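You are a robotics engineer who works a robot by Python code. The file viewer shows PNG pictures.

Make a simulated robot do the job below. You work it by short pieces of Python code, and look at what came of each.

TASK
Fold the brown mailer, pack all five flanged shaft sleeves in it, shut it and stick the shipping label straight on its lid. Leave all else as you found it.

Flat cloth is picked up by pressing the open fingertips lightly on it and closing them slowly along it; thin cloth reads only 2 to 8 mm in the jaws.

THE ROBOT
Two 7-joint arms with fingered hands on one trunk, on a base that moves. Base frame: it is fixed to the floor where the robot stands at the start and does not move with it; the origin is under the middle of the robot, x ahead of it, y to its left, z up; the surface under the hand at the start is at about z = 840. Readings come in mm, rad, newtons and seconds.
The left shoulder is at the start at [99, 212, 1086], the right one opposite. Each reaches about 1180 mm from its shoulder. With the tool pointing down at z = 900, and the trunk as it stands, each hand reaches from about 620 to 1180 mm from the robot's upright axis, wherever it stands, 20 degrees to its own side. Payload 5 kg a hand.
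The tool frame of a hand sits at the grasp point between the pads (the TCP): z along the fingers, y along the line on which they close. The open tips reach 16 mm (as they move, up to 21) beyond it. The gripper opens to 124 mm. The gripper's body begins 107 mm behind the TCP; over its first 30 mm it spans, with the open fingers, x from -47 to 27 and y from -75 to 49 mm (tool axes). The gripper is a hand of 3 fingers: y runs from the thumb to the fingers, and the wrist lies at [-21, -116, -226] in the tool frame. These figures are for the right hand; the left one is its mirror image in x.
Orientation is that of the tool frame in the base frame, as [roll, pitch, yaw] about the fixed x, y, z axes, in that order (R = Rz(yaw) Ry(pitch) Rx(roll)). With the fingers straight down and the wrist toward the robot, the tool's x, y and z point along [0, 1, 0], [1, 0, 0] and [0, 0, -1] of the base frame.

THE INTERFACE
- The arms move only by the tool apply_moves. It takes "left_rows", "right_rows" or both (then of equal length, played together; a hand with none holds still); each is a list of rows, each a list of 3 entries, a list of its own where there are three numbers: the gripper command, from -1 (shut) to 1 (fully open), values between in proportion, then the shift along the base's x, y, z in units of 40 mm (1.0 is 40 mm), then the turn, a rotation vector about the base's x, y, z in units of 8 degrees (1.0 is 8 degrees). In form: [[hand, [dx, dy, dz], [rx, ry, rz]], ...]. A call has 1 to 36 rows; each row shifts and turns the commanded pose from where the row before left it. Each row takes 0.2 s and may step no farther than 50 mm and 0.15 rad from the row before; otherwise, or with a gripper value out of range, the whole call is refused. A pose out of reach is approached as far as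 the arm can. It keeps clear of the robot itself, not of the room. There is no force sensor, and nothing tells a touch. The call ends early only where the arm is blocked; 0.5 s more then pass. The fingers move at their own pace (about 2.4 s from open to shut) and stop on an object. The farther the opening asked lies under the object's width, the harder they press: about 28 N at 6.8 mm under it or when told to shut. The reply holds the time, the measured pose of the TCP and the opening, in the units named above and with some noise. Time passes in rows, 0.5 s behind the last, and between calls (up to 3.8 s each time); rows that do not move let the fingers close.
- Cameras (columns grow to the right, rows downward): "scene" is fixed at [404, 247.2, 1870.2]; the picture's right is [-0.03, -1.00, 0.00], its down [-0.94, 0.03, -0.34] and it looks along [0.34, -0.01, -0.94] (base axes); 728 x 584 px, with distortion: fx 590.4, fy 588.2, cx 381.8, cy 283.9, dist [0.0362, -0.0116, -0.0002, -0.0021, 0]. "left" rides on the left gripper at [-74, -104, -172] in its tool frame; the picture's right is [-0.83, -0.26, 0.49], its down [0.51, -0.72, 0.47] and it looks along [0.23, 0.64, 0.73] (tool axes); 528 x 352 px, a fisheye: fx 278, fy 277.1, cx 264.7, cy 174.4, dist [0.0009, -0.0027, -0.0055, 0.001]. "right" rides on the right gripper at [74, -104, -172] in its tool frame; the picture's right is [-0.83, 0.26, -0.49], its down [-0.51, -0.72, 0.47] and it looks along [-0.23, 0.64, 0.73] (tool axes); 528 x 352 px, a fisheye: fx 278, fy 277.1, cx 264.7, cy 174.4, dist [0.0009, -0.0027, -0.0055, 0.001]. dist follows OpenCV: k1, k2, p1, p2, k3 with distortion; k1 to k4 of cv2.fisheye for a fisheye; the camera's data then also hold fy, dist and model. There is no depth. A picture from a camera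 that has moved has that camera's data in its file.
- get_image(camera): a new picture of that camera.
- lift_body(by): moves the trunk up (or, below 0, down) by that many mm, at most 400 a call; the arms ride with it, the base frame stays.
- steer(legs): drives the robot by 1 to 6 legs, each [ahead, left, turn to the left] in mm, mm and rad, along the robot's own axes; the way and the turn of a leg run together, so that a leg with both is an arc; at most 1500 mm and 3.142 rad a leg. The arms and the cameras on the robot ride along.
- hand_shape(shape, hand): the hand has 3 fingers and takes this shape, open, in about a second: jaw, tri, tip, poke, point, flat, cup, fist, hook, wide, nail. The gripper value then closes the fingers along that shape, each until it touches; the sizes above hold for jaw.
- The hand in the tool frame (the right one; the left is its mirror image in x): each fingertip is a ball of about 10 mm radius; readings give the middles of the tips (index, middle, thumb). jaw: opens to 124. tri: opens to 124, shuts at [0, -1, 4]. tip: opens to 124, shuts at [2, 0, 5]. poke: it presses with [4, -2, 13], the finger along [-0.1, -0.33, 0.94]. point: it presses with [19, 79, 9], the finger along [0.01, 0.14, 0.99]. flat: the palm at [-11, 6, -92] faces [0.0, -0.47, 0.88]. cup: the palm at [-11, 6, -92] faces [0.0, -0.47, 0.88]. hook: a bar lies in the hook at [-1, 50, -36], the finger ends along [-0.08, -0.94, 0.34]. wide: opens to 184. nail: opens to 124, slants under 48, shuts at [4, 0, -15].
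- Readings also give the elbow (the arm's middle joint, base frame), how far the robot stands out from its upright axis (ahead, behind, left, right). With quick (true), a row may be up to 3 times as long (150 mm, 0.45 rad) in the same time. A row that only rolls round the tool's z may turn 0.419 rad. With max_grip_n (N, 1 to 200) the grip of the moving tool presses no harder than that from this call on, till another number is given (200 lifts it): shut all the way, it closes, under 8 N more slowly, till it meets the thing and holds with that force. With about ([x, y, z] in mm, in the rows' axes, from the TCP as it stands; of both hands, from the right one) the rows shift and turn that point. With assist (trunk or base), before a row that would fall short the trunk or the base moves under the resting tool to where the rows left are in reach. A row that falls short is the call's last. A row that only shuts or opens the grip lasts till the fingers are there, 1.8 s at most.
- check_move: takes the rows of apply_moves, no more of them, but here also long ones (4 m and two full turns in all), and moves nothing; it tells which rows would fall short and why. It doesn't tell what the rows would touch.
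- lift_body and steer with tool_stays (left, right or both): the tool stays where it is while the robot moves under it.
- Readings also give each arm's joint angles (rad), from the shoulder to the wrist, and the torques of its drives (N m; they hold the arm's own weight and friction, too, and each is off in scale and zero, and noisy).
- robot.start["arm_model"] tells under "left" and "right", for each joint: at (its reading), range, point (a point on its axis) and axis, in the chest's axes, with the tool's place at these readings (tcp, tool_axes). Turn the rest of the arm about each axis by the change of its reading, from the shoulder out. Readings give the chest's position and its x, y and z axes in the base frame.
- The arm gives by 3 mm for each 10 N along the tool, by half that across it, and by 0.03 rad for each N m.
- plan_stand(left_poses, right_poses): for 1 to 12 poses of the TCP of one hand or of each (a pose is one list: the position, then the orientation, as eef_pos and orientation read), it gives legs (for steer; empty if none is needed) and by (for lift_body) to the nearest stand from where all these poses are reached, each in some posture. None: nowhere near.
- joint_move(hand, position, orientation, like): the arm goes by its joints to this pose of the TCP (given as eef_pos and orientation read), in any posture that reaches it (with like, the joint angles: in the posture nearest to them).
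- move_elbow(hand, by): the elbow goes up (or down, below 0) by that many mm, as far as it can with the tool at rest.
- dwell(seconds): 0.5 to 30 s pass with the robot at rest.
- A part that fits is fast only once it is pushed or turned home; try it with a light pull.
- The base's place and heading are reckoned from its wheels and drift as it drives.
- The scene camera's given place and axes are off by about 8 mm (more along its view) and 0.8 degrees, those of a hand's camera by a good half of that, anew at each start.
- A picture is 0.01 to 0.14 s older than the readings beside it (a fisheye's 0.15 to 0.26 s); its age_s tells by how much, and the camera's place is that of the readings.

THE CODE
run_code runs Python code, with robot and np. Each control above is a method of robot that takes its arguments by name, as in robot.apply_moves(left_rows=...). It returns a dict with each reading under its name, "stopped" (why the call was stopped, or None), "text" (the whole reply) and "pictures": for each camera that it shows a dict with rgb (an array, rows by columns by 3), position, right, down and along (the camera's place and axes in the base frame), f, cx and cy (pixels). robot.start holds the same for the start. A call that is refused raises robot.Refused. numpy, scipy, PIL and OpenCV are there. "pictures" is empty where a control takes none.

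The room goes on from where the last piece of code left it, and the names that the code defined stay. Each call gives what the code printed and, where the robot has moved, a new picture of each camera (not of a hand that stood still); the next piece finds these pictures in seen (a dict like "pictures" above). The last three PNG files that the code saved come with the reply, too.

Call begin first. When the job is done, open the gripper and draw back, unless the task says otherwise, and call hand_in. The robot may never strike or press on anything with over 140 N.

Request:
begin()

```text
The code runs in /workdir/runs/start0.
time_s: 0.0
left_eef_pos: [634.5, 478.6, 1104.6]
left_orientation: [-3.141, 0.001, 1.571]
left_opening: 123.7
left_shape: jaw
left_fingertips: [[-9.0, 70.7, 3.7], [15.7, 70.6, 5.0], [-0.2, -72.0, 1.9]]
left_joint angles: [1.529, 1.169, -0.11, 1.984, 1.267, -1.866, 0.442]
left_joint torques: [22.29, 19.44, 13.23, 0.45, -0.49, 1.12, 0.08]
left_elbow: [269.8, 652.5, 995.5]
right_eef_pos: [715.5, -59.7, 1112.1]
right_orientation: [-3.141, 0.0, 1.571]
right_opening: 123.6
right_shape: jaw
right_fingertips: [[9.3, 70.4, 4.3], [-16.1, 72.3, 5.2], [0.4, -71.5, 1.8]]
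right_joint angles: [2.108, 0.52, -0.866, 1.951, 1.038, -2.011, 1.08]
right_joint torques: [36.57, -0.52, 16.28, -1.04, -0.86, 1.0, 0.24]
right_elbow: [529.4, -425.7, 1067.7]
trunk travel left (down, up): [-275.0, 288.0]
robot x, y, heading: [-0.8, -4.2, 0.004]
stands out: [812.0, 297.0, 742.0, 517.0]
chest position: [83.3, 0.1, 1098.2]
chest axes: [[0.8074, 0.0, -0.59], [0.0, 1.0, 0.0], [0.59, 0.0, 0.8074]]
at 0 s; pictures: scene, right, left
```

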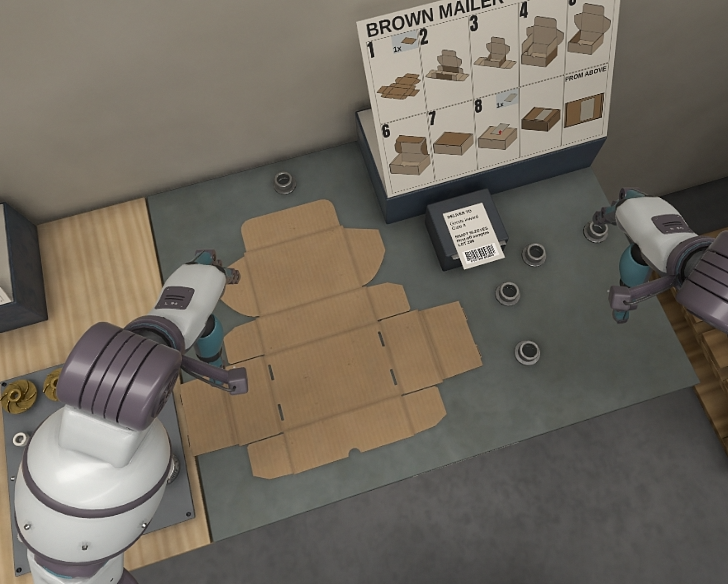

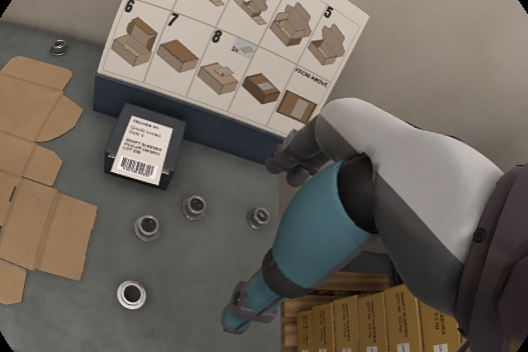

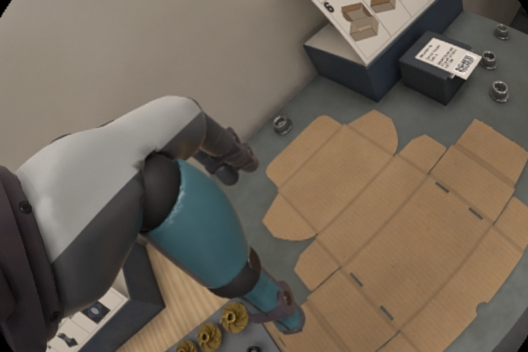

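```python
from PIL import Image
import cv2, json
print(robot.start.keys())
P=robot.start['pictures']
for k,v in P.items():
    print(k,{a:(b if a!='rgb' else b.shape) for a,b in v.items()})
def save(img,name,box=None,s=3):
    im=Image.fromarray(img)
    if box: im=im.crop(box)
    im=im.resize((int(im.width*s),int(im.height*s)),Image.LANCZOS)
    im.save(name)
save(P['scene']['rgb'],'a.png',(345,0,635,210),5)
save(P['scene']['rgb'],'b.png',(160,160,520,500),4)
save(P['right']['rgb'],'c.png',(80,0,380,200),4)
print(json.dumps(robot.start['arm_model'],default=str))
```

```text
dict_keys(['stopped', 'text', 'time_s', 'left_eef_pos', 'left_orientation', 'left_opening', 'left_shape', 'left_fingertips', 'left_joint angles', 'left_joint torques', 'left_elbow', 'right_eef_pos', 'right_orientation', 'right_opening', 'right_shape', 'right_fingertips', 'right_joint angles', 'right_joint torques', 'right_elbow', 'trunk travel left (down, up)', 'robot x, y, heading', 'stands out', 'chest position', 'chest axes', 'pictures', 'arm_model'])
scene {'position': array([ 404. ,  247.2, 1870.2]), 'right': array([-0.0308, -0.9995,  0.    ]), 'down': array([-0.9403,  0.029 , -0.3392]), 'along': array([ 0.339 , -0.0105, -0.9407]), 'f': 590.4, 'cx': 381.8, 'cy': 283.9, 'fy': 588.2, 'dist': array([ 0.0362, -0.0116, -0.0002, -0.0021,  0.    ]), 'model': 'radial', 'age_s': 0.027, 'rgb': (584, 728, 3)}
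right {'position': array([ 610.7,   12.8, 1284.2]), 'right': array([ 0.2617, -0.83  ,  0.4924]), 'down': array([-0.7215, -0.5071, -0.4714]), 'along': array([ 0.641 , -0.2319, -0.7316]), 'f': 278.0, 'cx': 264.7, 'cy': 174.4, 'fy': 277.1, 'dist': array([ 0.0009, -0.0027, -0.0055,  0.001 ]), 'model': 'fisheye', 'age_s': 0.25, 'rgb': (352, 528, 3)}
left {'position': array([ 530. ,  404.3, 1275.7]), 'right': array([-0.2632, -0.8307, -0.4905]), 'down': array([-0.7215,  0.507 , -0.4715]), 'along': array([ 0.6404,  0.2298, -0.7329]), 'f': 278.0, 'cx': 264.7, 'cy': 174.4, 'fy': 277.1, 'dist': array([ 0.0009, -0.0027, -0.0055,  0.001 ]), 'model': 'fisheye', 'age_s': 0.218, 'rgb': (352, 528, 3)}
{"left": {"at": [1.52926, 1.1692, -0.10926, 1.98461, 1.26746, -1.86558, 0.44209], "range": [[-1.15192, 2.96706], [-0.40143, 2.56563], [-2.56563, 2.56563], [0.03491, 2.51327], [-2.86234, 2.86234], [-2.00713, 2.00713], [-3.00197, 3.00197]], "point": [[20.0, 127.9, 0.0], [20.0, 211.7, 0.0], [76.1, 343.8, -2.3], [211.9, 650.5, 27.7], [223.0, 622.4, 170.4], [214.7, 499.5, 444.2], [267.4, 499.5, 428.3]], "axis": [[0.0, -1.0, 0.0], [0.0416, 0.0, 0.9991], [-0.3906, -0.9204, 0.0163], [0.9096, -0.3886, -0.147], [0.0274, 0.4091, -0.9121], [-0.124, -0.904, -0.4092], [-0.9571, 0.0, 0.2899]], "slides": [false, false, false, false, false, false, false], "tcp": [441.3, 478.1, 330.5], "tool_axes": [[0.0, 1.0, -0.0002], [0.8075, 0.0001, 0.5899], [0.5899, -0.0002, -0.8075]]}, "right": {"at": [2.10801, 0.51958, -0.86586, 1.95145, 1.0376, -2.0101, 1.08018], "range": [[-1.15192, 2.96706], [-0.40143, 2.56563], [-2.56563, 2.56563], [0.03491, 2.51327], [-2.86234, 2.86234], [-2.00713, 2.00713], [-3.00197, 3.00197]], "point": [[20.0, -128.0, 0.0], [20.0, -211.7, 0.0], [127.0, -283.0, 63.7], [376.5, -425.5, 239.4], [361.3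, -320.4, 339.4], [276.2, -80.7, 499.0], [328.8, -80.7, 483.0]], "axis": [[0.0, -1.0, 0.0], [0.5117, 0.0, -0.8591], [0.7458, -0.4965, 0.4442], [-0.6662, -0.5625, 0.4897], [-0.2833, 0.7983, 0.5315], [0.2556, -0.4713, 0.8441], [0.9571, -0.0001, -0.2898]], "slides": [false, false, false, false, false, false, false], "tcp": [502.7, -59.4, 385.2], "tool_axes": [[0.0001, 1.0, 0.0002], [0.8075, -0.0002, 0.5899], [0.5899, 0.0001, -0.8075]]}}
at 0 s; pictures: a.png, b.png, c.png
```

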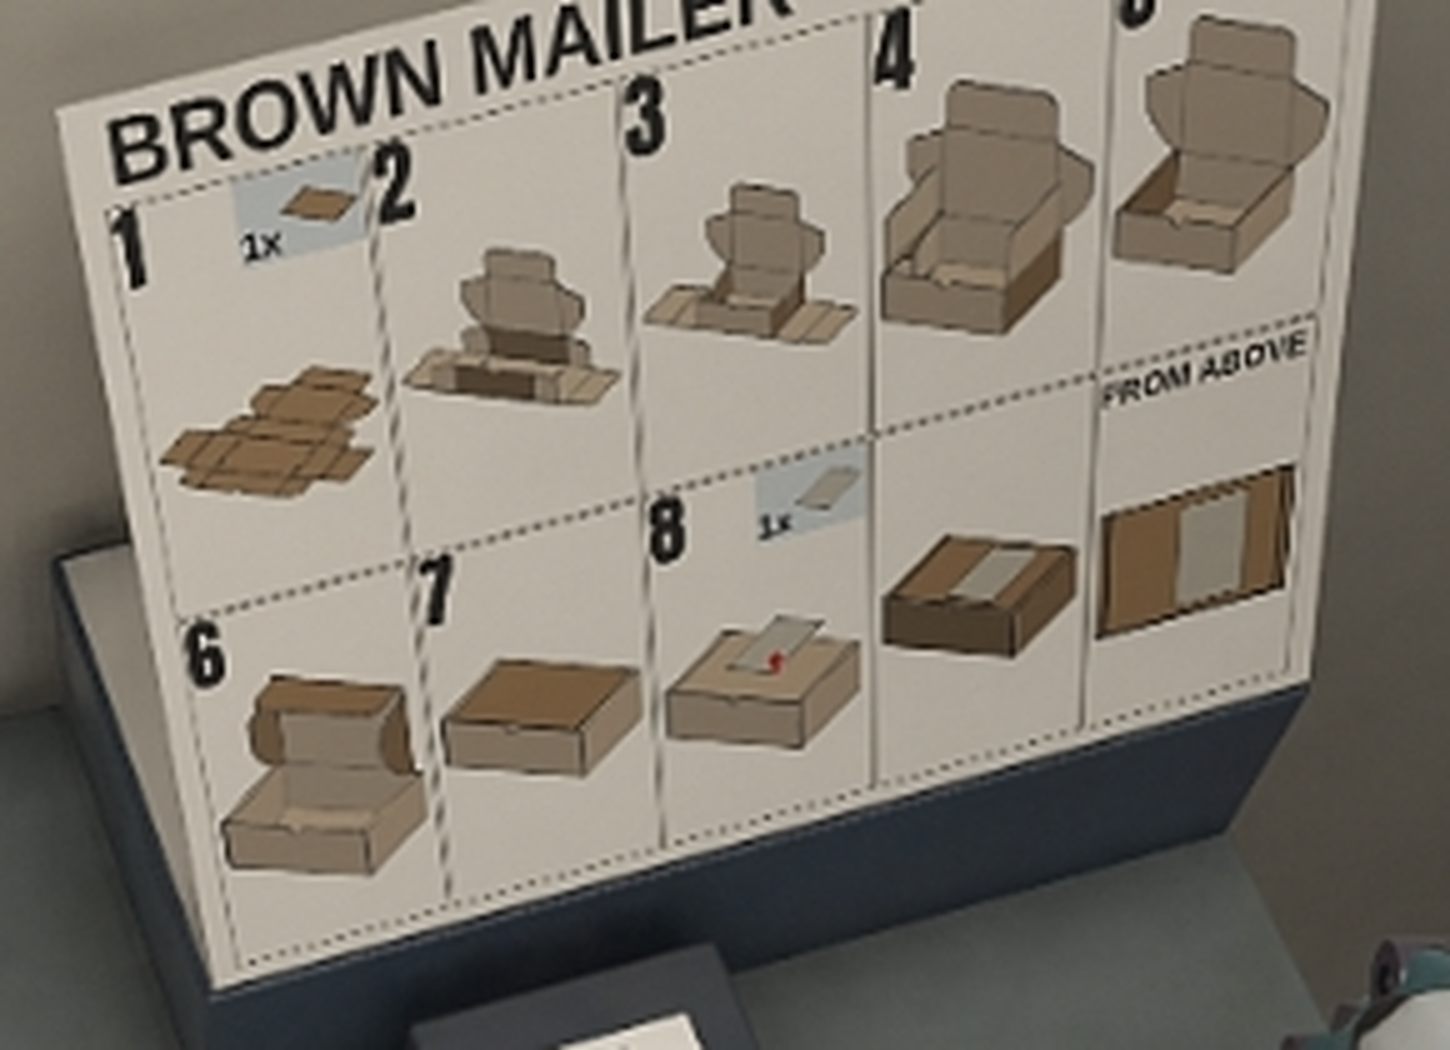

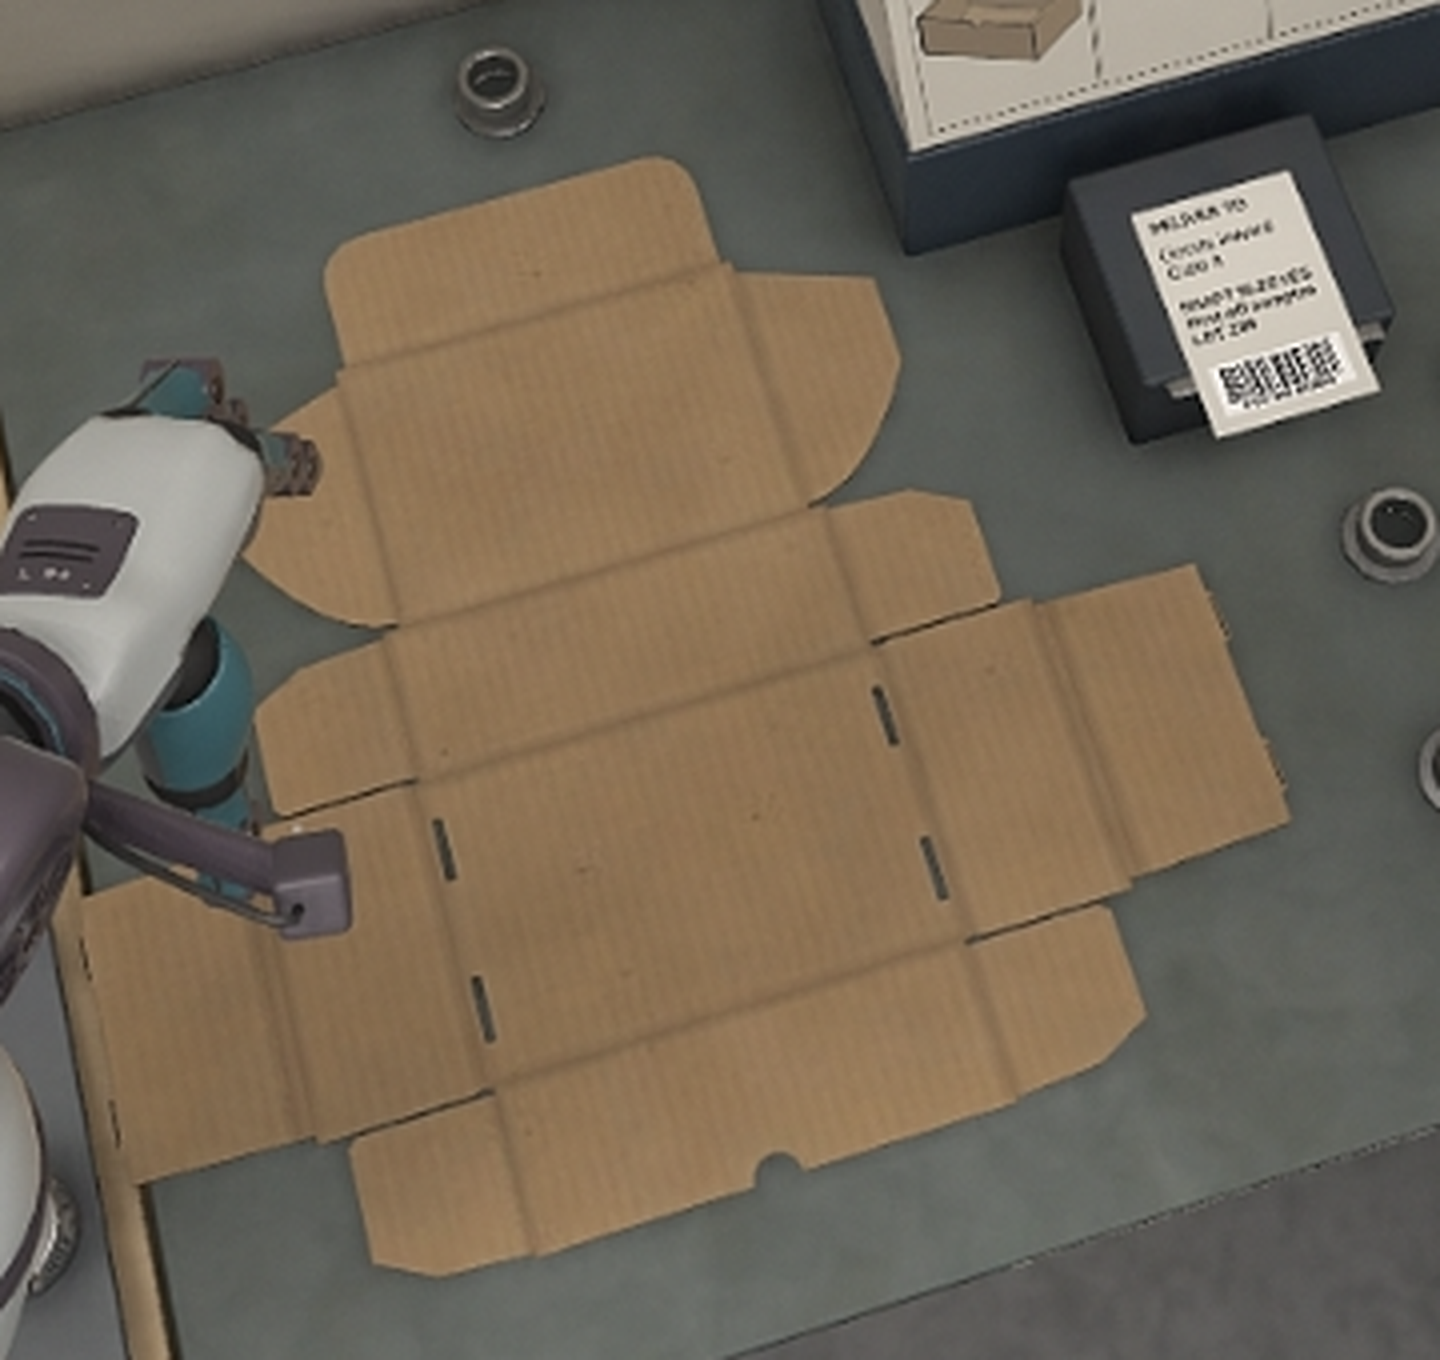

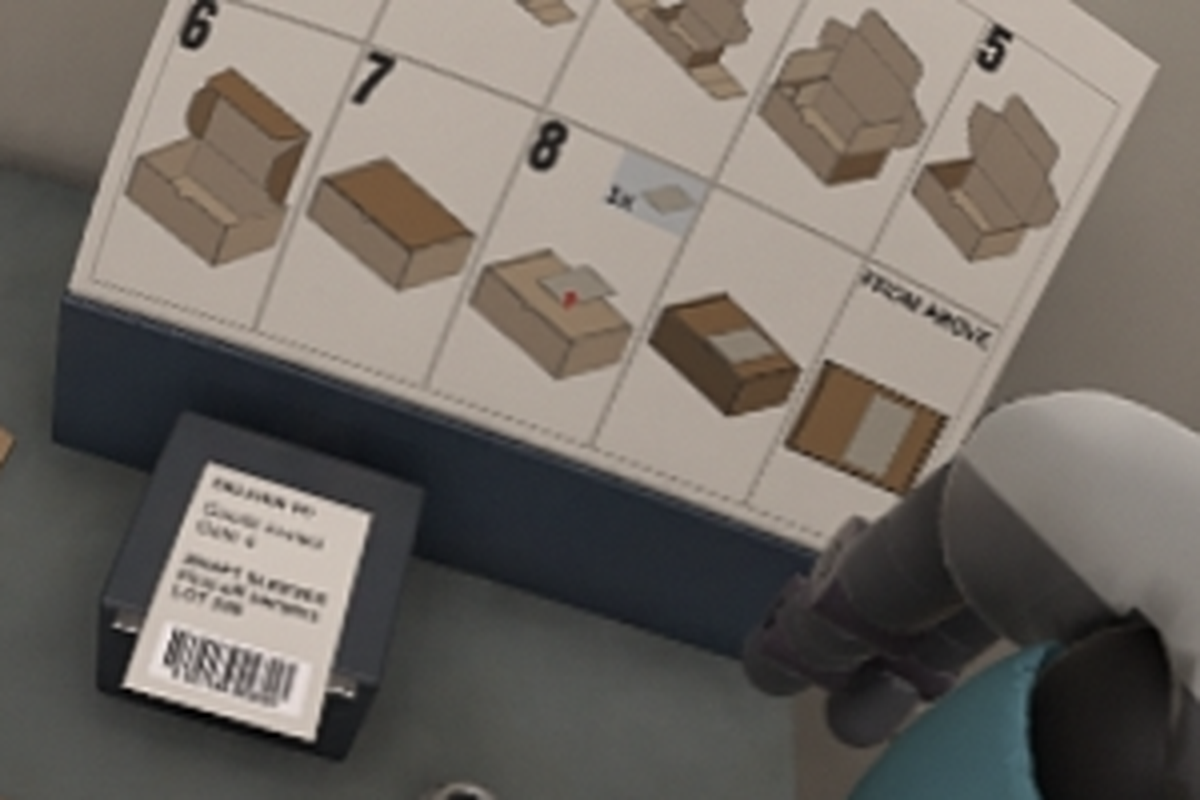

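```python
from scipy.spatial.transform import Rotation as Rot
def camR(c): return np.array([c['right'],c['down'],c['along']],float)
def proj(c,X):
    X=np.atleast_2d(np.array(X,float)); Y=(X-np.array(c['position']))@camR(c).T
    d=np.array(c['dist'])
    if c['model']=='fisheye':
        r=np.hypot(Y[:,0],Y[:,1]); th=np.arctan2(r,Y[:,2])
        td=th*(1+d[0]*th**2+d[1]*th**4+d[2]*th**6+d[3]*th**8)
        s=td/np.maximum(r,1e-9); x=Y[:,0]*s;y=Y[:,1]*s
    else:
        a=Y[:,0]/Y[:,2];b=Y[:,1]/Y[:,2];r2=a*a+b*b
        k=1+d[0]*r2+d[1]*r2**2+d[4]*r2**3
        x=a*k+2*d[2]*a*b+d[3]*(r2+2*a*a); y=b*k+d[2]*(r2+2*b*b)+2*d[3]*a*b
    return np.c_[c['f']*x+c['cx'],c['fy']*y+c['cy']]
def ray(c,uv):
    uv=np.atleast_2d(np.array(uv,float)); K=np.array([[c['f'],0,c['cx']],[0,c['fy'],c['cy']],[0,0,1]])
    d=np.array(c['dist'],float)
    if c['model']=='fisheye':
        x=(uv[:,0]-c['cx'])/c['f'];y=(uv[:,1]-c['cy'])/c['fy'];td=np.hypot(x,y);th=td.copy()
        for _ in range(20): th=td/(1+d[0]*th**2+d[1]*th**4+d[2]*th**6+d[3]*th**8)
        s=np.sin(th)/np.maximum(td,1e-9); v=np.c_[x*s,y*s,np.cos(th)]
    else:
        p=cv2.undistortPoints(uv.reshape(-1,1,2),K,d).reshape(-1,2); v=np.c_[p,np.ones(len(p))]
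    v=v@camR(c); return v/np.linalg.norm(v,axis=1)[:,None]
def bp(c,uv,z=840):
    v=ray(c,uv);p=np.array(c['position']);t=(z-p[2])/v[:,2];return p+v*t[:,None]
def tri(obs):
    A=np.zeros((3,3));b=np.zeros(3)
    for c,uv in obs:
        v=ray(c,uv)[0];M=np.eye(3)-np.outer(v,v);A+=M;b+=M@np.array(c['position'])
    X=np.linalg.solve(A,b)
    return X,[np.round(proj(c,X)[0]-np.array(uv),1) for c,uv in obs]
def topdown(c,xr,yr,z=840,s=2,grid=50,name='t.png'):
    xs=np.arange(xr[1],xr[0],-1/s);ys=np.arange(yr[1],yr[0],-1/s)
    X,Y=np.meshgrid(xs,ys,indexing='ij')
    uv=proj(c,np.c_[X.ravel(),Y.ravel(),np.full(X.size,z)]).reshape(*X.shape,2).astype(np.float32)
    im=cv2.remap(c['rgb'],uv[...,0],uv[...,1],cv2.INTER_CUBIC)
    im=np.ascontiguousarray(im)
    if grid:
        for x in range(int(np.ceil(xr[0]/grid))*grid,xr[1],grid):
            r=int((xr[1]-x)*s);cv2.line(im,(0,r),(12,r),(255,255,0),1);cv2.putText(im,str(x),(14,r+4),0,0.4,(255,255,0),1)
            for y in range(int(np.ceil(yr[0]/grid))*grid,yr[1],grid):
                cv2.drawMarker(im,(int((yr[1]-y)*s),r),(0,255,255),cv2.MARKER_CROSS,5,1)
        for y in range(int(np.ceil(yr[0]/grid))*grid,yr[1],grid):
            q=int((yr[1]-y)*s);cv2.putText(im,str(y),(q-12,12),0,0.4,(255,255,0),1)
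    Image.fromarray(im).save(name);return im
S=P['scene']
topdown(S,(350,1150),(-400,750),s=1.3,name='a.png')
def bb(u,v): return (160+u/4-0.375,160+v/4-0.375)
pts={'base FL':(493,1090),'base FR':(968,942),'base BL':(417,781),'base BR':(873,643),'front top L':(537,1255),'front top R':(1017,1100),
'back top L':(390,628),'back top R':(828,505),'lid fl':(338,373),'lid fr':(732,263),'R wall F':(1130,887),'R wall B':(1033,599),'R end F':(1291,821),'R end B':(1196,564),'L end F':(133,1185),'L wall F':(320,1143),
'slotRB':(885,716),'slotRF':(934,868),'slotLB':(444,849),'slotLF':(483,1009),'wingR1':(875,278),'wingR2':(901,358),'tuck':(520,190)}
for k,v in pts.items(): print(k,np.round(bp(S,bb(*v),842)[0],1))
for u in [(283,184),(535,256),(508,295),(527,353),(596,233)]: print(np.round(bp(S,u,845)[0]))
```

```text
base FL [512.3 411.  842. ]
base FR [568.1 207.7 842. ]
base BL [647.  448.3 842. ]
base BR [704.3 245.  842. ]
front top L [445.2 390.9 842. ]
front top R [500.9 189.7 842. ]
back top L [718.3 463.2 842. ]
back top R [771.5 263.9 842. ]
lid fl [844.7 492.6 842. ]
lid fr [896.6 307.1 842. ]
R wall F [589.8 136.  842. ]
R wall B [723.  171.5 842. ]
R end F [616.9  63.2 842. ]
R end B [737.5  96.  842. ]
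L end F [479.1 558.9 842. ]
L wall F [493.2 482.6 842. ]
slotRB [670.1 240.6 842. ]
slotRF [600.8 221.2 842. ]
slotLB [616.1 435.3 842. ]
slotLF [546.3 416.3 842. ]
wingR1 [886.6 238.8 842. ]
wingR2 [844.5 227.7 842. ]
tuck [938.7 409.3 842. ]
[988. 423. 845.]
[820. -53. 845.]
[745.   5. 845.]
[635. -17. 845.]
[ 864. -174.  845.]
at 0 s; pictures: a.png
```

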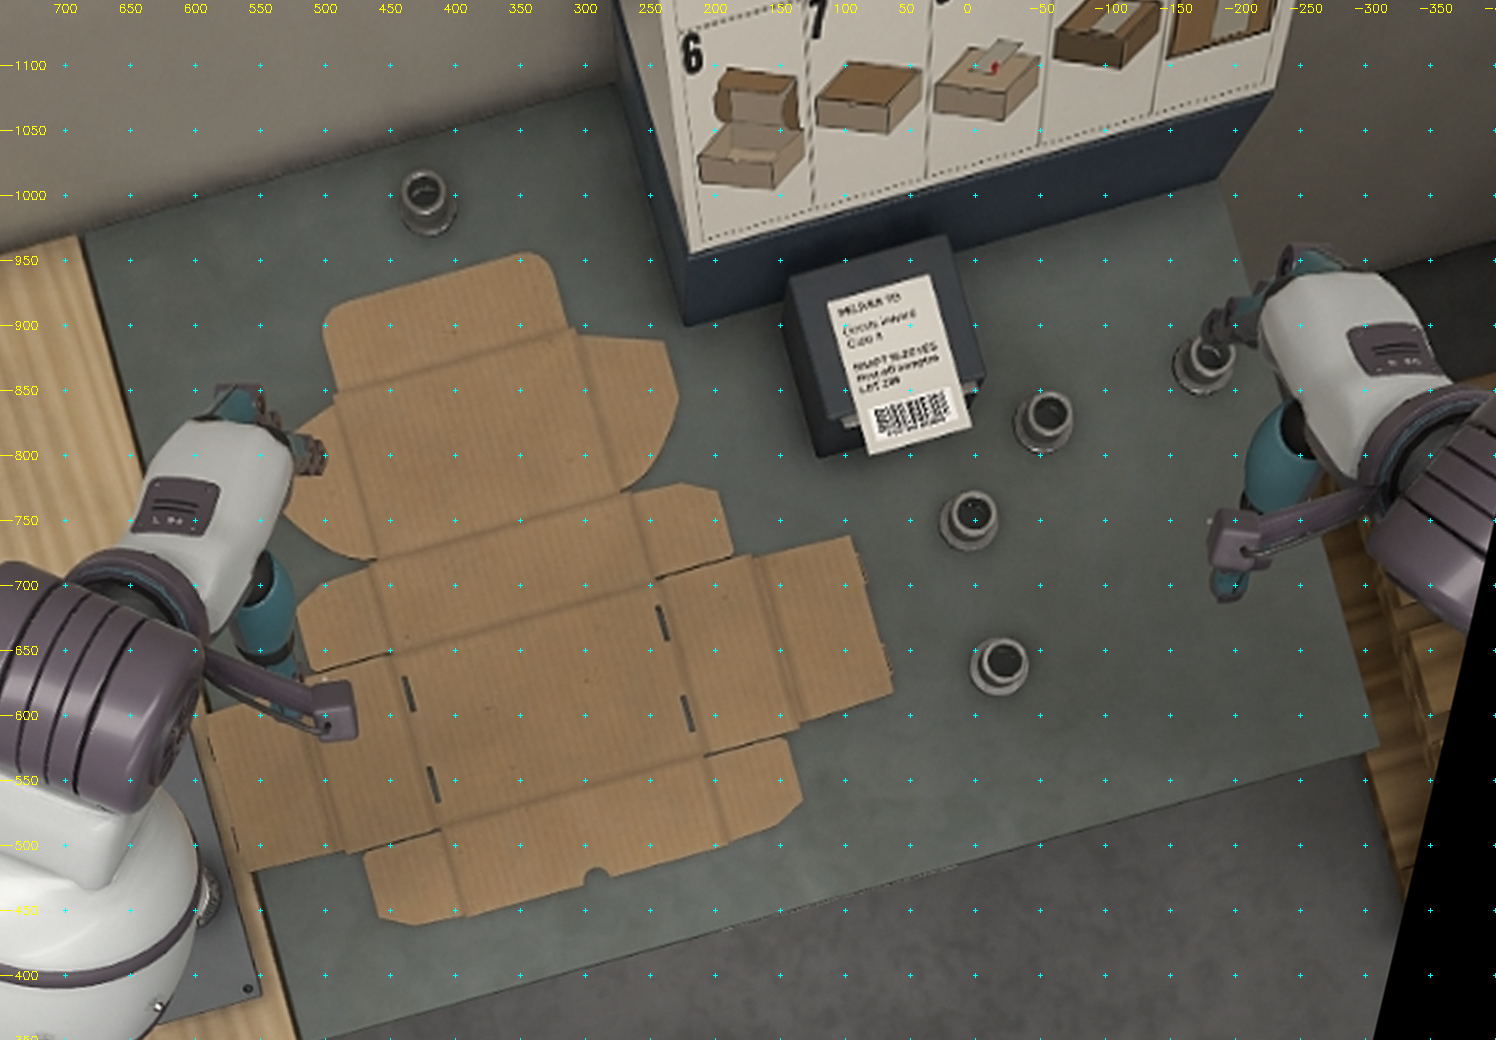

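```python
import time
print([a for a in dir(robot) if not a.startswith('_')])
import inspect
for n in ['apply_moves','check_move','joint_move','hand_shape','steer','plan_stand','get_image','lift_body','move_elbow']:
    try: print(n,inspect.signature(getattr(robot,n)), getattr(robot,n).__doc__)
    except Exception as e: print(n,e)
r=robot.plan_stand(left_poses=[[560,480,860,-3.141,0,1.571+0.267],[460,300,860,-3.141,0,1.571+0.267],[940,400,860,-3.141,0,1.571+0.267]],right_poses=[[680,100,860,-3.141,0,1.571+0.267],[460,300,860,-3.141,0,1.571+0.267],[940,400,860,-3.141,0,1.571+0.267]])
print(r['text'])
```

```text
['Refused', 'start']
apply_moves (**given) None
check_move (**given) None
joint_move (**given) None
hand_shape (**given) None
steer (**given) None
plan_stand (**given) None
get_image (**given) None
lift_body (**given) None
move_elbow (**given) None
legs: [[0.0, 0.0, 0.524]]
by: -200.0
at 0 s; pictures: scene
```

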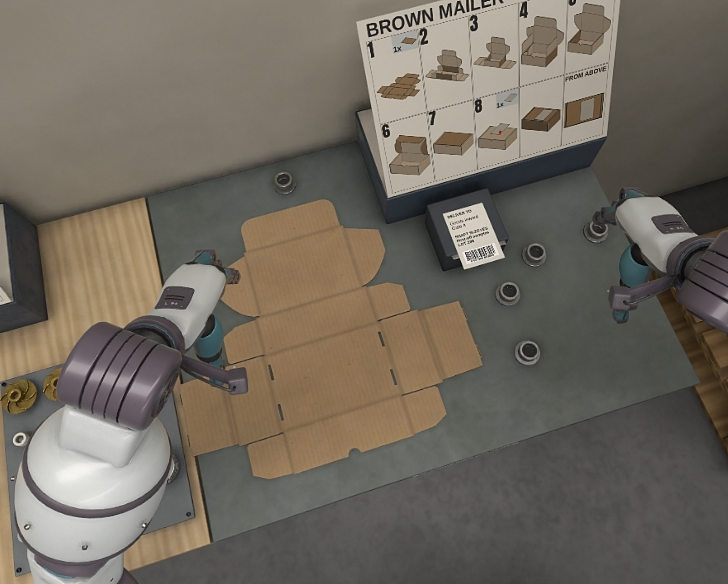

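```python
from scipy.optimize import least_squares
AM=robot.start['arm_model']
def fk(side,q):
    m=AM[side];R=np.eye(3);t=np.zeros(3);pts=[]
    for i in range(7):
        a=np.array(m['axis'][i]);a=a/np.linalg.norm(a);p=np.array(m['point'][i])
        pts.append(R@p+t)
        Ri=Rot.from_rotvec(a*(q[i]-m['at'][i])).as_matrix()
        t=R@(p-Ri@p)+t;R=R@Ri
    return R@np.array(m['tcp'])+t,R@np.array(m['tool_axes']).T,np.array(pts)
def chest(r): return np.array(r['chest position']),np.array(r['chest axes']).T
cp,cR=chest(robot.start)
for s in ['left','right']:
    p,R,pts=fk(s,robot.start[s+'_joint angles']);print(cp+cR@p,np.round(cR@R,2));print(np.round(cp+pts@cR.T))
def ik(side,p,R,cp,cR,q0=None,n=6):
    m=AM[side];lo,hi=np.array(m['range']).T
    pt=cR.T@(np.array(p)-cp);Rt=cR.T@R;best=None
    rng=np.random.default_rng(0)
    for k in range(n):
        q=np.array(q0 if (q0 is not None and k==0) else m['at'])
        if k>0:q=q+rng.normal(0,0.6,7)
        q=np.clip(q,lo+0.06,hi-0.06)
        def f(q):
            a,b,_=fk(side,q);return np.r_[(a-pt),200*Rot.from_matrix(b@Rt.T).as_rotvec(),0.3*((q-(lo+hi)/2)/((hi-lo)/2))**3]
        o=least_squares(f,q,bounds=(lo+0.05,hi-0.05),max_nfev=60)
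        e=np.linalg.norm(o.fun[:6])
        if best is None or e<best[0]:best=(e,o.x)
        if e<1:break
    return best
R0=np.array([[0,1,0],[1,0,0],[0,0,-1.]])
def Rz(d):return Rot.from_euler('z',d,degrees=True).as_matrix()
def Ry(d):return Rot.from_euler('y',d,degrees=True).as_matrix()
def Rx(d):return Rot.from_euler('x',d,degrees=True).as_matrix()
t0=time.time()
for x in [550,650,750,850,950]:
    row=[]
    for yaw in [-45,0,45,90,135]:
        e,q=ik('right',[x,-100,850],Rz(yaw)@R0,cp,cR,n=2);row.append(round(e))
    print(x,row)
print(time.time()-t0)
```

```text
[ 634.76701329  478.34884111 1104.15237984] [[-0.  1. -0.]
 [ 1.  0. -0.]
 [-0. -0. -1.]]
[[  99.  128. 1086.]
 [  99.  212. 1086.]
 [ 143.  344. 1051.]
 [ 271.  651.  995.]
 [ 364.  622. 1104.]
 [ 519.  500. 1330.]
 [ 552.  500. 1286.]]
[ 716.48691648  -59.78906883 1112.43647922] [[ 0.  1. -0.]
 [ 1. -0. -0.]
 [-0. -0. -1.]]
[[  99. -128. 1086.]
 [  99. -212. 1086.]
 [ 223. -283. 1075.]
 [ 528. -426. 1069.]
 [ 575. -321. 1159.]
 [ 601.  -81. 1338.]
 [ 634.  -81. 1294.]]
550 [0, 19, 0, 0, 0]
650 [0, 0, 0, 0, 0]
750 [0, 0, 0, 0, 0]
850 [0, 0, 0, 0, 0]
950 [0, 0, 0, 0, 17]
5.549129009246826
at 0 s; pictures: none, as the robot has not moved
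```

```python
def rpy2R(o):return Rot.from_euler('xyz',o).as_matrix()
def R2rpy(R):return list(map(float,Rot.from_matrix(R).as_euler('xyz')))
ST={'r':robot.start}
CMD={s:{'p':np.array(robot.start[s+'_eef_pos'],float),'R':rpy2R(robot.start[s+'_orientation']),'g':1.0} for s in ['left','right']}
def meas(s):
    r=ST['r'];return np.array(r[s+'_eef_pos'],float),rpy2R(r[s+'_orientation'])
def sync(s=None):
    for k in ([s] if s else ['left','right']):
        CMD[k]['p'],CMD[k]['R']=meas(k)
def upd(r):
    d=dict(ST['r']);d.update(r);ST['r']=d;return r
def mkrows(s,wps,step=30,rstep=0.12,n=None):
    # wps: list of (p,R,g) ; None keeps
    p,R,g=CMD[s]['p'].copy(),CMD[s]['R'].copy(),CMD[s]['g'];rows=[]
    for i,(p1,R1,g1) in enumerate(wps):
        p1=p if p1 is None else np.array(p1,float);R1=R if R1 is None else R1;g1=g if g1 is None else g1
        rv=Rot.from_matrix(R1@R.T).as_rotvec()
        k=n[i] if n else max(1,int(np.ceil(max(np.linalg.norm(p1-p)/step,np.linalg.norm(rv)/rstep)-1e-6)))
        for j in range(k): rows.append([float(g1),list(map(float,(p1-p)/k/40)),list(map(float,np.degrees(rv)/k/8))])
        p,R,g=p1,R1,g1
    return rows
def nsteps(s,wps,step,rstep):
    p,R=CMD[s]['p'],CMD[s]['R'];o=[]
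    for p1,R1,g1 in wps:
        p1=p if p1 is None else np.array(p1,float);R1=R if R1 is None else R1
        o.append(max(1,int(np.ceil(max(np.linalg.norm(p1-p)/step,Rot.from_matrix(R1@R.T).magnitude()/rstep)-1e-6))));p,R=p1,R1
    return o
def play(rows,**kw):
    N=len(next(iter(rows.values())))
    for i in range(0,N,36):
        r=upd(robot.apply_moves(**{s+'_rows':v[i:i+36] for s,v in rows.items()},**kw))
        for s,v in rows.items():
            for g,d,w in v[i:i+36]:
                CMD[s]['p']=CMD[s]['p']+40*np.array(d);CMD[s]['R']=Rot.from_rotvec(np.radians(8*np.array(w))).as_matrix()@CMD[s]['R'];CMD[s]['g']=g
        if r['stopped']:
            print('STOPPED:',r['stopped']);
            for s in rows: sync(s)
            return False
    return True
def go(left=None,right=None,step=30,rstep=0.12,v=True,**kw):
    W={s:(w if isinstance(w,list) else [w]) for s,w in [('left',left),('right',right)] if w is not None}
    ns=[nsteps(s,w,step,rstep) for s,w in W.items()]
    n=[max(a) for a in zip(*ns)]
    ok=play({s:mkrows(s,w,n=n) for s,w in W.items()},**kw)
    if v:
        for s in W: rep(s)
    return ok
def rep(s):
    p,R=meas(s);print(s,'p',np.round(p,1),'err',np.round(p-CMD[s]['p'],1),'rot',np.round(np.degrees(Rot.from_matrix(R@CMD[s]['R'].T).as_rotvec()),1),'open',ST['r'][s+'_opening'],'q',np.round(ST['r'][s+'_joint angles'],2))
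def img(c):
    r=robot.get_image(camera=c);return r['pictures'][c]
go(left=([640,330,1105],Rz(70)@R0,1))
```

```text
left p [ 638.2  330.2 1104.4] err [-1.8  0.2 -0.6] rot [-0.2  0.  -0.3] open 123.8 q [ 2.96  0.97 -1.92  2.05  1.52 -2.01  2.1 ]
at 3 s; pictures: scene, left
```

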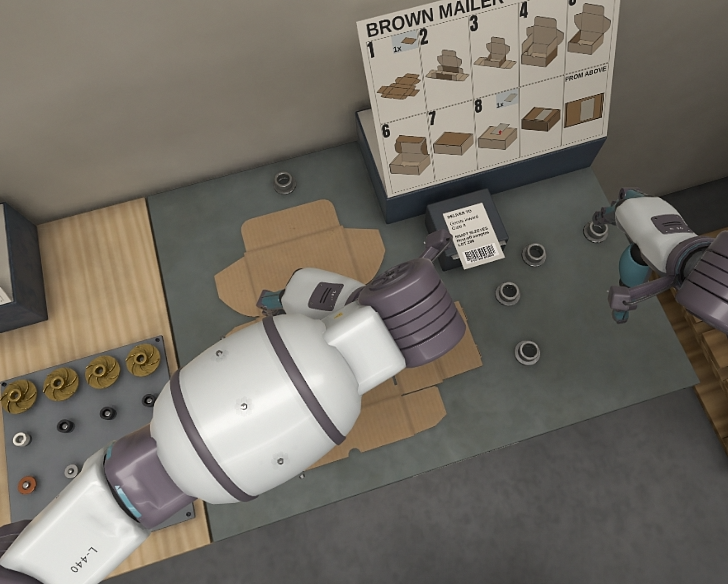

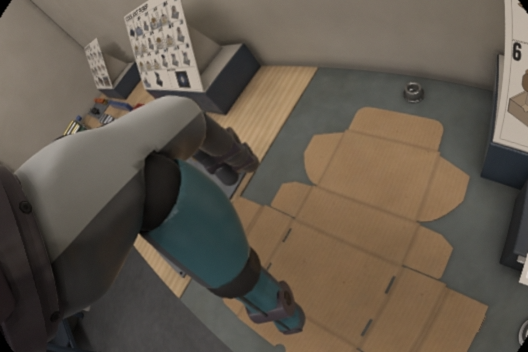

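```python
go(left=([660,400,1105],R0,1))
r=upd(robot.steer(legs=[[-106,137,0],[0,0,0.263]]));print(r['text']);sync()
```

```text
left p [ 658.9  401.5 1104.3] err [-1.1  1.5 -0.7] rot [ 0.1 -0.2  0.2] open 123.8 q [ 2.57  1.35 -1.43  2.04  1.45 -1.48  0.68]
time_s: 8.6
left_eef_pos: [435.6, 686.9, 1105.7]
left_orientation: [3.138, -0.005, 1.821]
left_opening: 123.8
left_shape: jaw
left_fingertips: [[-9.0, 70.7, 3.7], [15.8, 72.6, 4.9], [-0.2, -72.0, 1.9]]
left_joint angles: [2.566, 1.353, -1.433, 2.035, 1.452, -1.477, 0.684]
left_joint torques: [21.73, -10.41, 16.77, -5.01, -0.85, 0.92, 0.09]
left_elbow: [-51.1, 841.9, 1145.7]
right_eef_pos: [603.5, 254.7, 1112.8]
right_orientation: [-3.141, 0.0, 1.822]
right_opening: 123.8
right_shape: jaw
right_fingertips: [[9.3, 70.4, 4.3], [-16.1, 72.3, 5.2], [0.4, -71.5, 1.8]]
right_joint angles: [2.096, 0.522, -0.869, 1.955, 1.031, -2.005, 1.08]
right_joint torques: [36.9, -0.66, 16.87, 0.62, -0.8, 1.13, 0.4]
right_elbow: [510.3, -147.7, 1072.7]
trunk travel left (down, up): [-280.0, 283.0]
robot x, y, heading: [-105.8, 135.6, 0.251]
stands out: [812.0, 296.0, 753.0, 519.0]
chest position: [-26.4, 156.4, 1103.7]
chest axes: [[0.7848, 0.2002, -0.5866], [-0.2467, 0.9691, 0.0007], [0.5686, 0.1442, 0.8099]]
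at 9 s; pictures: scene, right, left
```

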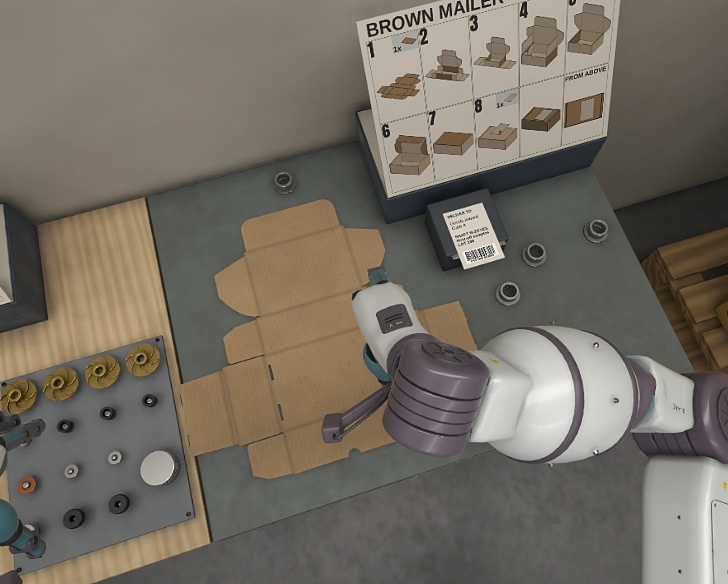

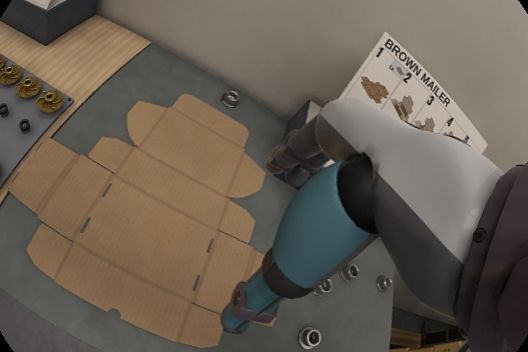

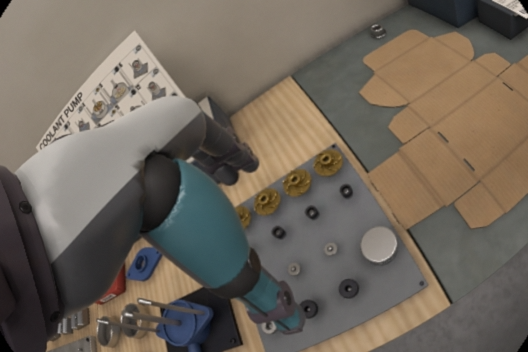

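```python
WO=np.array([608.,328.,0]);WR=Rz(15.3)
def W(p):return WO+WR@np.array(p,float)
def iW(p):return (np.array(p,float)-WO)@WR
def WRo(R):return WR@R
def cv(w):
    if w is None:return None
    if isinstance(w,list):return [cv(x) for x in w]
    return (None if w[0] is None else W(w[0]),None if w[1] is None else WR@w[1],w[2])
def rep(s):
    p,R=meas(s);print(s,'pW',np.round(iW(p),1),'err',np.round((p-CMD[s]['p'])@WR,1),'rot',np.round(np.degrees(Rot.from_matrix(R@CMD[s]['R'].T).as_rotvec())@WR,1),'open',ST['r'][s+'_opening'],'q',np.round(ST['r'][s+'_joint angles'],2),'elb',np.round(iW(ST['r'][s+'_elbow'])))
def gw(left=None,right=None,**k):return go(cv(left),cv(right),**k)
CAL=[]
def shot(s):
    robot.dwell(seconds=0.5) if False else None
    r=robot.get_image(camera=s);c=r['pictures'][s];return c
def calshot(s):
    r=upd(robot.dwell(seconds=0.5));c=shot(s);p,R=meas(s);CAL.append((s,c,p,R));return c
gw(left=([-20,330,1060],Rz(-10)@R0,1),right=([0,-230,1040],Rz(10)@R0,1))
calshot('left');calshot('right')
gw(left=([60,260,980],Rz(-40)@R0,1),right=([60,-260,980],Rz(40)@R0,1))
calshot('left');calshot('right')
gw(left=([0,230,1020],Rz(-20)@Ry(25)@R0,1),right=([0,-230,1020],Rz(20)@Ry(25)@R0,1))
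calshot('left');calshot('right')
gw(left=([-60,230,940],Rz(0)@R0,1),right=([-60,-230,940],Rz(0)@R0,1))
calshot('left');calshot('right')
def mont(ims,name,cols=2,s=1):
    ims=[np.array(Image.fromarray(i).resize((int(i.shape[1]*s),int(i.shape[0]*s)),Image.LANCZOS)) for i in ims]
    while len(ims)%cols:ims.append(np.zeros_like(ims[0]))
    Image.fromarray(np.vstack([np.hstack(ims[i:i+cols]) for i in range(0,len(ims),cols)])).save(name)
mont([c[1]['rgb'] for c in CAL[:6]],'a.png')
```

```text
left pW [ -21.2  331.3 1058.4] err [-1.2  1.3 -1.6] rot [-0.1 -0.  -0. ] open 123.8 q [ 2.47  1.24 -1.46  1.99  1.44 -1.34  0.61] elb [-448.  651. 1145.]
right pW [-4.0000e-01 -2.2990e+02  1.0395e+03] err [-0.4  0.1 -0.5] rot [ 0.2 -0.  -0. ] open 123.8 q [ 2.04  0.95 -0.97  1.98  1.22 -1.57  0.73] elb [-347. -587. 1060.]
left pW [ 59.8 260.7 977.4] err [-0.2  0.7 -2.6] rot [-0.1  0.1  0.2] open 123.8 q [ 2.29  1.06 -1.47  1.74  1.64 -1.1   0.02] elb [-368.  610. 1122.]
right pW [  61.1 -259.2  978.1] err [ 1.1  0.8 -1.9] rot [ 0.  -0.3 -0.1] open 123.9 q [ 1.91  0.93 -0.94  1.72  1.45 -1.34 -0.  ] elb [-350. -582. 1030.]
left pW [  -1.4  229.7 1017.8] err [-1.4 -0.3 -2.2] rot [-0.1 -0.1  0.1] open 123.8 q [ 2.48  0.89 -1.56  1.7   1.67 -1.59  0.5 ] elb [-312.  555. 1174.]
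right pW [ 5.0000e-01 -2.2940e+02  1.0192e+03] err [ 0.5  0.6 -0.8] rot [-0.2  0.1 -0.2] open 123.9 q [ 2.15  0.79 -1.09  1.67  1.47 -1.83  0.48] elb [-287. -530. 1082.]
left pW [-61.7 230.1 940. ] err [-1.7  0.1  0. ] rot [-0.2 -0.1 -0.2] open 123.8 q [ 2.38  1.15 -1.58  2.24  1.14 -1.36  1.16] elb [-403.  635. 1127.]
right pW [ -60.5 -230.   941. ] err [-0.5  0.   1. ] rot [ 0.  -0.1  0.1] open 123.9 q [ 1.94  1.06 -1.08  2.22  1.06 -1.55  1.04] elb [-396. -617. 1037.]
at 21 s; pictures: scene, right, left, a.png
```

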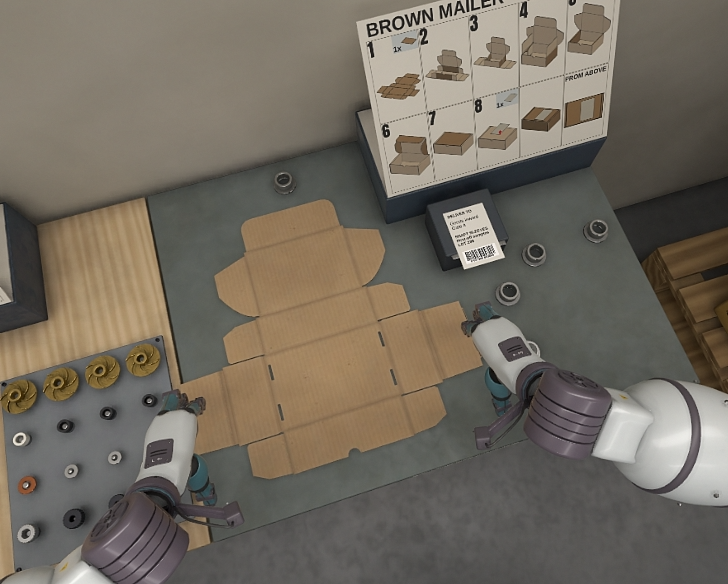

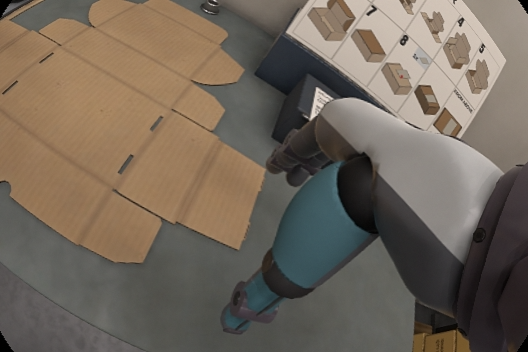

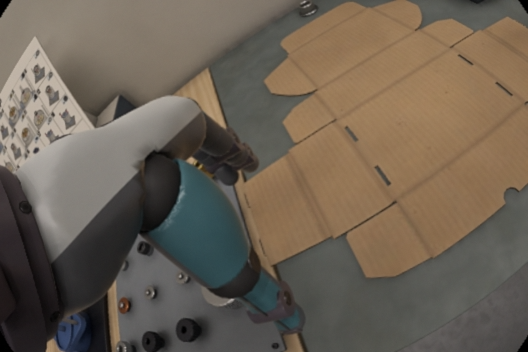

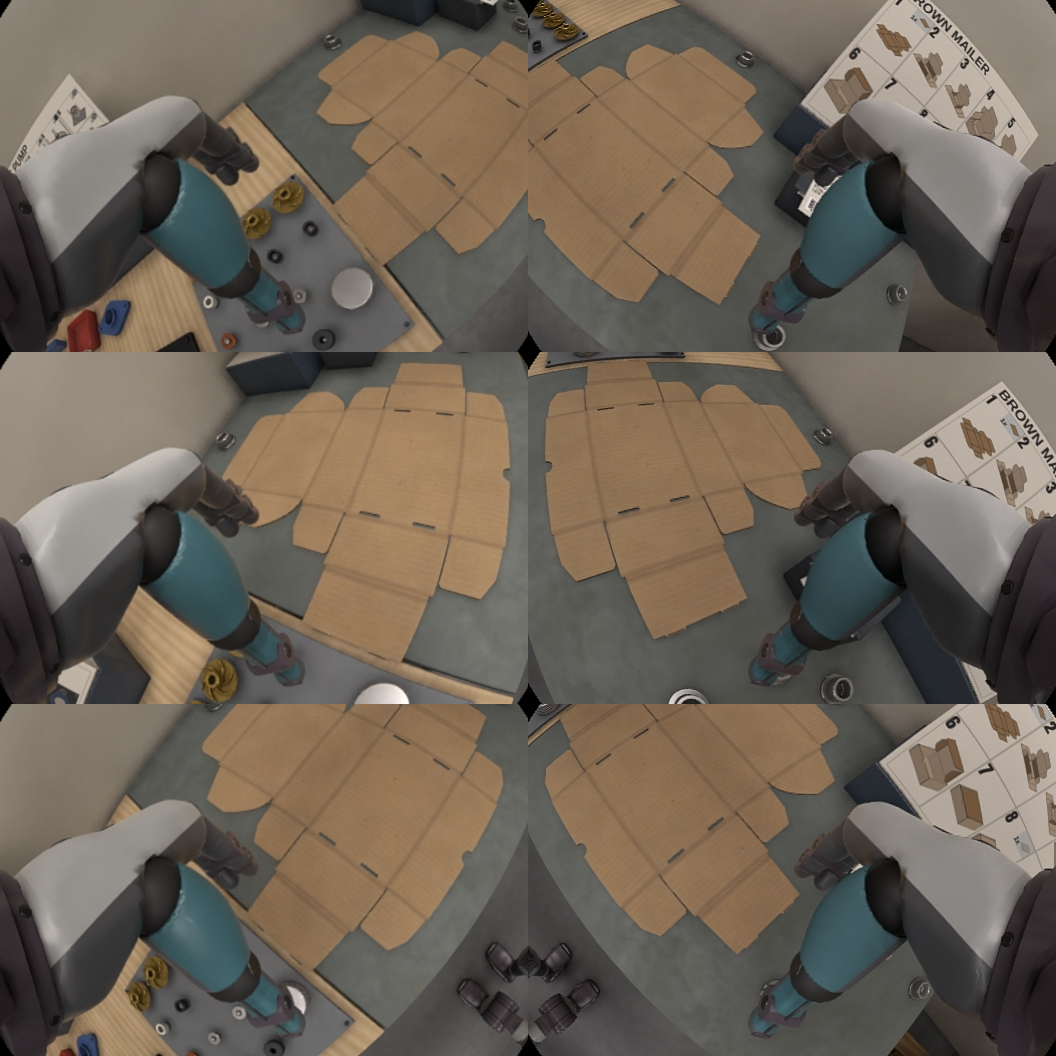

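```python
S1=seen['scene']
def rectW(c,ur,vr,z,s=2):
    us=np.arange(ur[1],ur[0],-1/s);vs=np.arange(vr[1],vr[0],-1/s)
    U,V=np.meshgrid(us,vs,indexing='ij')
    X=WO+np.c_[U.ravel(),V.ravel(),np.full(U.size,z)]@WR.T
    uv=proj(c,X).reshape(*U.shape,2).astype(np.float32)
    return cv2.remap(c['rgb'],uv[...,0],uv[...,1],cv2.INTER_CUBIC),uv
def corr(c,x):
    d=dict(c);Rm=camR(c);d['position']=np.array(c['position'])+x[:3]@Rm
    Rn=Rot.from_rotvec(x[3:6]).as_matrix()@Rm;d['right'],d['down'],d['along']=Rn;return d
OFF={k:np.zeros(6) for k in ['scene','left','right']}
keys=[(493,1090),(968,942),(417,781),(873,643),(390,628),(828,505),(338,373),(732,263),(1130,887),(1033,599),(1291,821),(1196,564),(320,1143),(885,716),(934,868),(444,849),(483,1009),(875,278),(778,1160),(1145,1018),(372,1262),(970,500),(255,715),(265,822),(660,160),(335,250)]
kuv=np.array([bb(*k) for k in keys]);Z0=842
def feat(im):
    g=im.astype(np.float32);g=g[...,0]*1.0-0.3*g[...,2];return cv2.GaussianBlur(g,(0,0),1.5)
for it in range(3):
    Sc=corr(S1,OFF['scene']);KP=iW(bp(Sc,kuv,Z0));obs=[]
    for j,k in enumerate(KP):
        T,_=rectW(Sc,(k[0]-18,k[0]+18),(k[1]-18,k[1]+18),Z0)
        m=22 if it==0 else 6
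        for i,(s,c,p,R) in enumerate(CAL):
            cc=corr(c,OFF[s]);I,uv=rectW(cc,(k[0]-18-m,k[0]+18+m),(k[1]-18-m,k[1]+18+m),Z0)
            res=cv2.matchTemplate(feat(I),feat(T),cv2.TM_CCOEFF_NORMED);_,mx,_,l=cv2.minMaxLoc(res)
            if mx>0.85 and 0<l[0]<res.shape[1]-1 and 0<l[1]<res.shape[0]-1:
                x,y=l;dx=0.5*(res[y,x-1]-res[y,x+1])/(res[y,x-1]-2*mx+res[y,x+1]);dy=0.5*(res[y-1,x]-res[y+1,x])/(res[y-1,x]-2*mx+res[y+1,x])
                q=W([k[0]+m-(y+dy)/2,k[1]+m-(x+dx)/2,Z0]);u=proj(cc,q)[0]
                if 8<u[0]<520 and 8<u[1]<344:obs.append((j,i,u))
    n=len(KP)
    def f(x):
        o={'scene':x[0:6],'left':x[6:12],'right':x[12:18]};z=x[18];X=WO+np.c_[x[19:].reshape(n,2),np.full(n,z)]@WR.T
        r=[(proj(corr(S1,o['scene']),X)-kuv).ravel()*2]
        pr=[proj(corr(c,o[s]),X) for s,c,p,R in CAL]
        r.append(np.array([pr[i][j]-u for j,i,u in obs]).ravel())
        r+= [o['scene']/np.array([12,12,15,.016,.016,.016]),o['left']/np.array([4,4,4,.008,.008,.008]),o['right']/np.array([4,4,4,.008,.008,.008])]
        return np.concatenate(r)
    x0=np.r_[OFF['scene'],OFF['left'],OFF['right'],Z0,KP[:,:2].ravel()]
    o=least_squares(f,x0,loss='soft_l1',f_scale=0.7,x_scale='jac')
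    OFF={'scene':o.x[:6],'left':o.x[6:12],'right':o.x[12:18]};Z0=o.x[18]
    print(it,len(obs),np.median(np.abs(o.fun[2*n:-18])),np.std(o.fun[2*n:-18]),Z0,{k:np.round(v,4) for k,v in OFF.items()})
def C(name,c=None):return corr(c if c is not None else shot(name),OFF[name])
def tdW(c,ur,vr,z,s=2,grid=50,name='t.png'):
    im,_=rectW(c,ur,vr,z,s);im=np.ascontiguousarray(im)
    for x in range(int(np.ceil(ur[0]/grid))*grid,ur[1],grid):
        r=int((ur[1]-x)*s);cv2.putText(im,str(x),(2,r+4),0,0.4,(255,255,0),1)
        for y in range(int(np.ceil(vr[0]/grid))*grid,vr[1],grid):cv2.drawMarker(im,(int((vr[1]-y)*s),r),(0,255,255),cv2.MARKER_CROSS,5,1)
    for y in range(int(np.ceil(vr[0]/grid))*grid,vr[1],grid):cv2.putText(im,str(y),(int((vr[1]-y)*s)-12,12),0,0.4,(255,255,0),1)
    if name:Image.fromarray(im).save(name)
    return im
tdW(C('scene',S1),(-230,420),(-330,330),Z0,s=2,name='a.png')
print(np.round(o.x[19:].reshape(-1,2),1).tolist())
```

```text
0 123 0.2465109152118714 0.4504601450928677 842.2250721879109 {'scene': array([-5.30100e-01, -2.98830e+00, -1.13574e+01, -9.00000e-03,
        1.54000e-02,  7.30000e-03]), 'left': array([ 7.9290e-01,  4.1408e+00, -5.4973e+00, -7.0000e-03, -2.2000e-03,
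       -6.8000e-03]), 'right': array([ 3.69830e+00,  6.95400e-01, -1.09887e+01,  4.20000e-03,
       -8.00000e-04, -6.70000e-03])}
1 162 0.23255136693596512 0.47996372421011857 843.949117290599 {'scene': array([-5.9383, -1.8153, -9.3838, -0.011 ,  0.0108,  0.0099]), 'left': array([ 0.5815,  2.2605, -3.8472, -0.0068, -0.0057, -0.0081]), 'right': array([ 4.63260e+00, -5.10300e-01, -1.08148e+01,  4.30000e-03,
       -6.00000e-04, -5.40000e-03])}
2 166 0.24243903546087608 0.49668480645148366 844.2457406967418 {'scene': array([-6.2264, -1.0682, -8.6602, -0.0117,  0.0106,  0.0105]), 'left': array([ 0.4754,  1.822 , -3.5463, -0.0058, -0.0067, -0.0075]), 'right': array([ 4.61850e+00, -7.09600e-01, -1.06705e+01,  4.10000e-03,
       -5.00000e-04, -4.90000e-03])}
[[-57.3, 117.9], [-54.6, -94.9], [84.0, 120.4], [88.4, -92.8], [157.8, 117.1], [159.3, -91.3], [289.9, 114.2], [293.4, -80.9], [-51.6, -170.1], [88.0, -169.2], [-43.4, -247.9], [83.0, -246.9], [-57.8, 192.6], [53.8, -88.4], [-19.1, -89.8], [50.7, 115.5], [-22.8, 114.5], [266.2, -145.3], [-119.3, 9.2], [-107.6, -158.3], [-111.1, 181.2], [143.0, -155.8], [134.6, 183.8], [84.8, 188.7], [358.1, -61.4], [354.4, 102.0]]
at 21 s; pictures: a.png
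```

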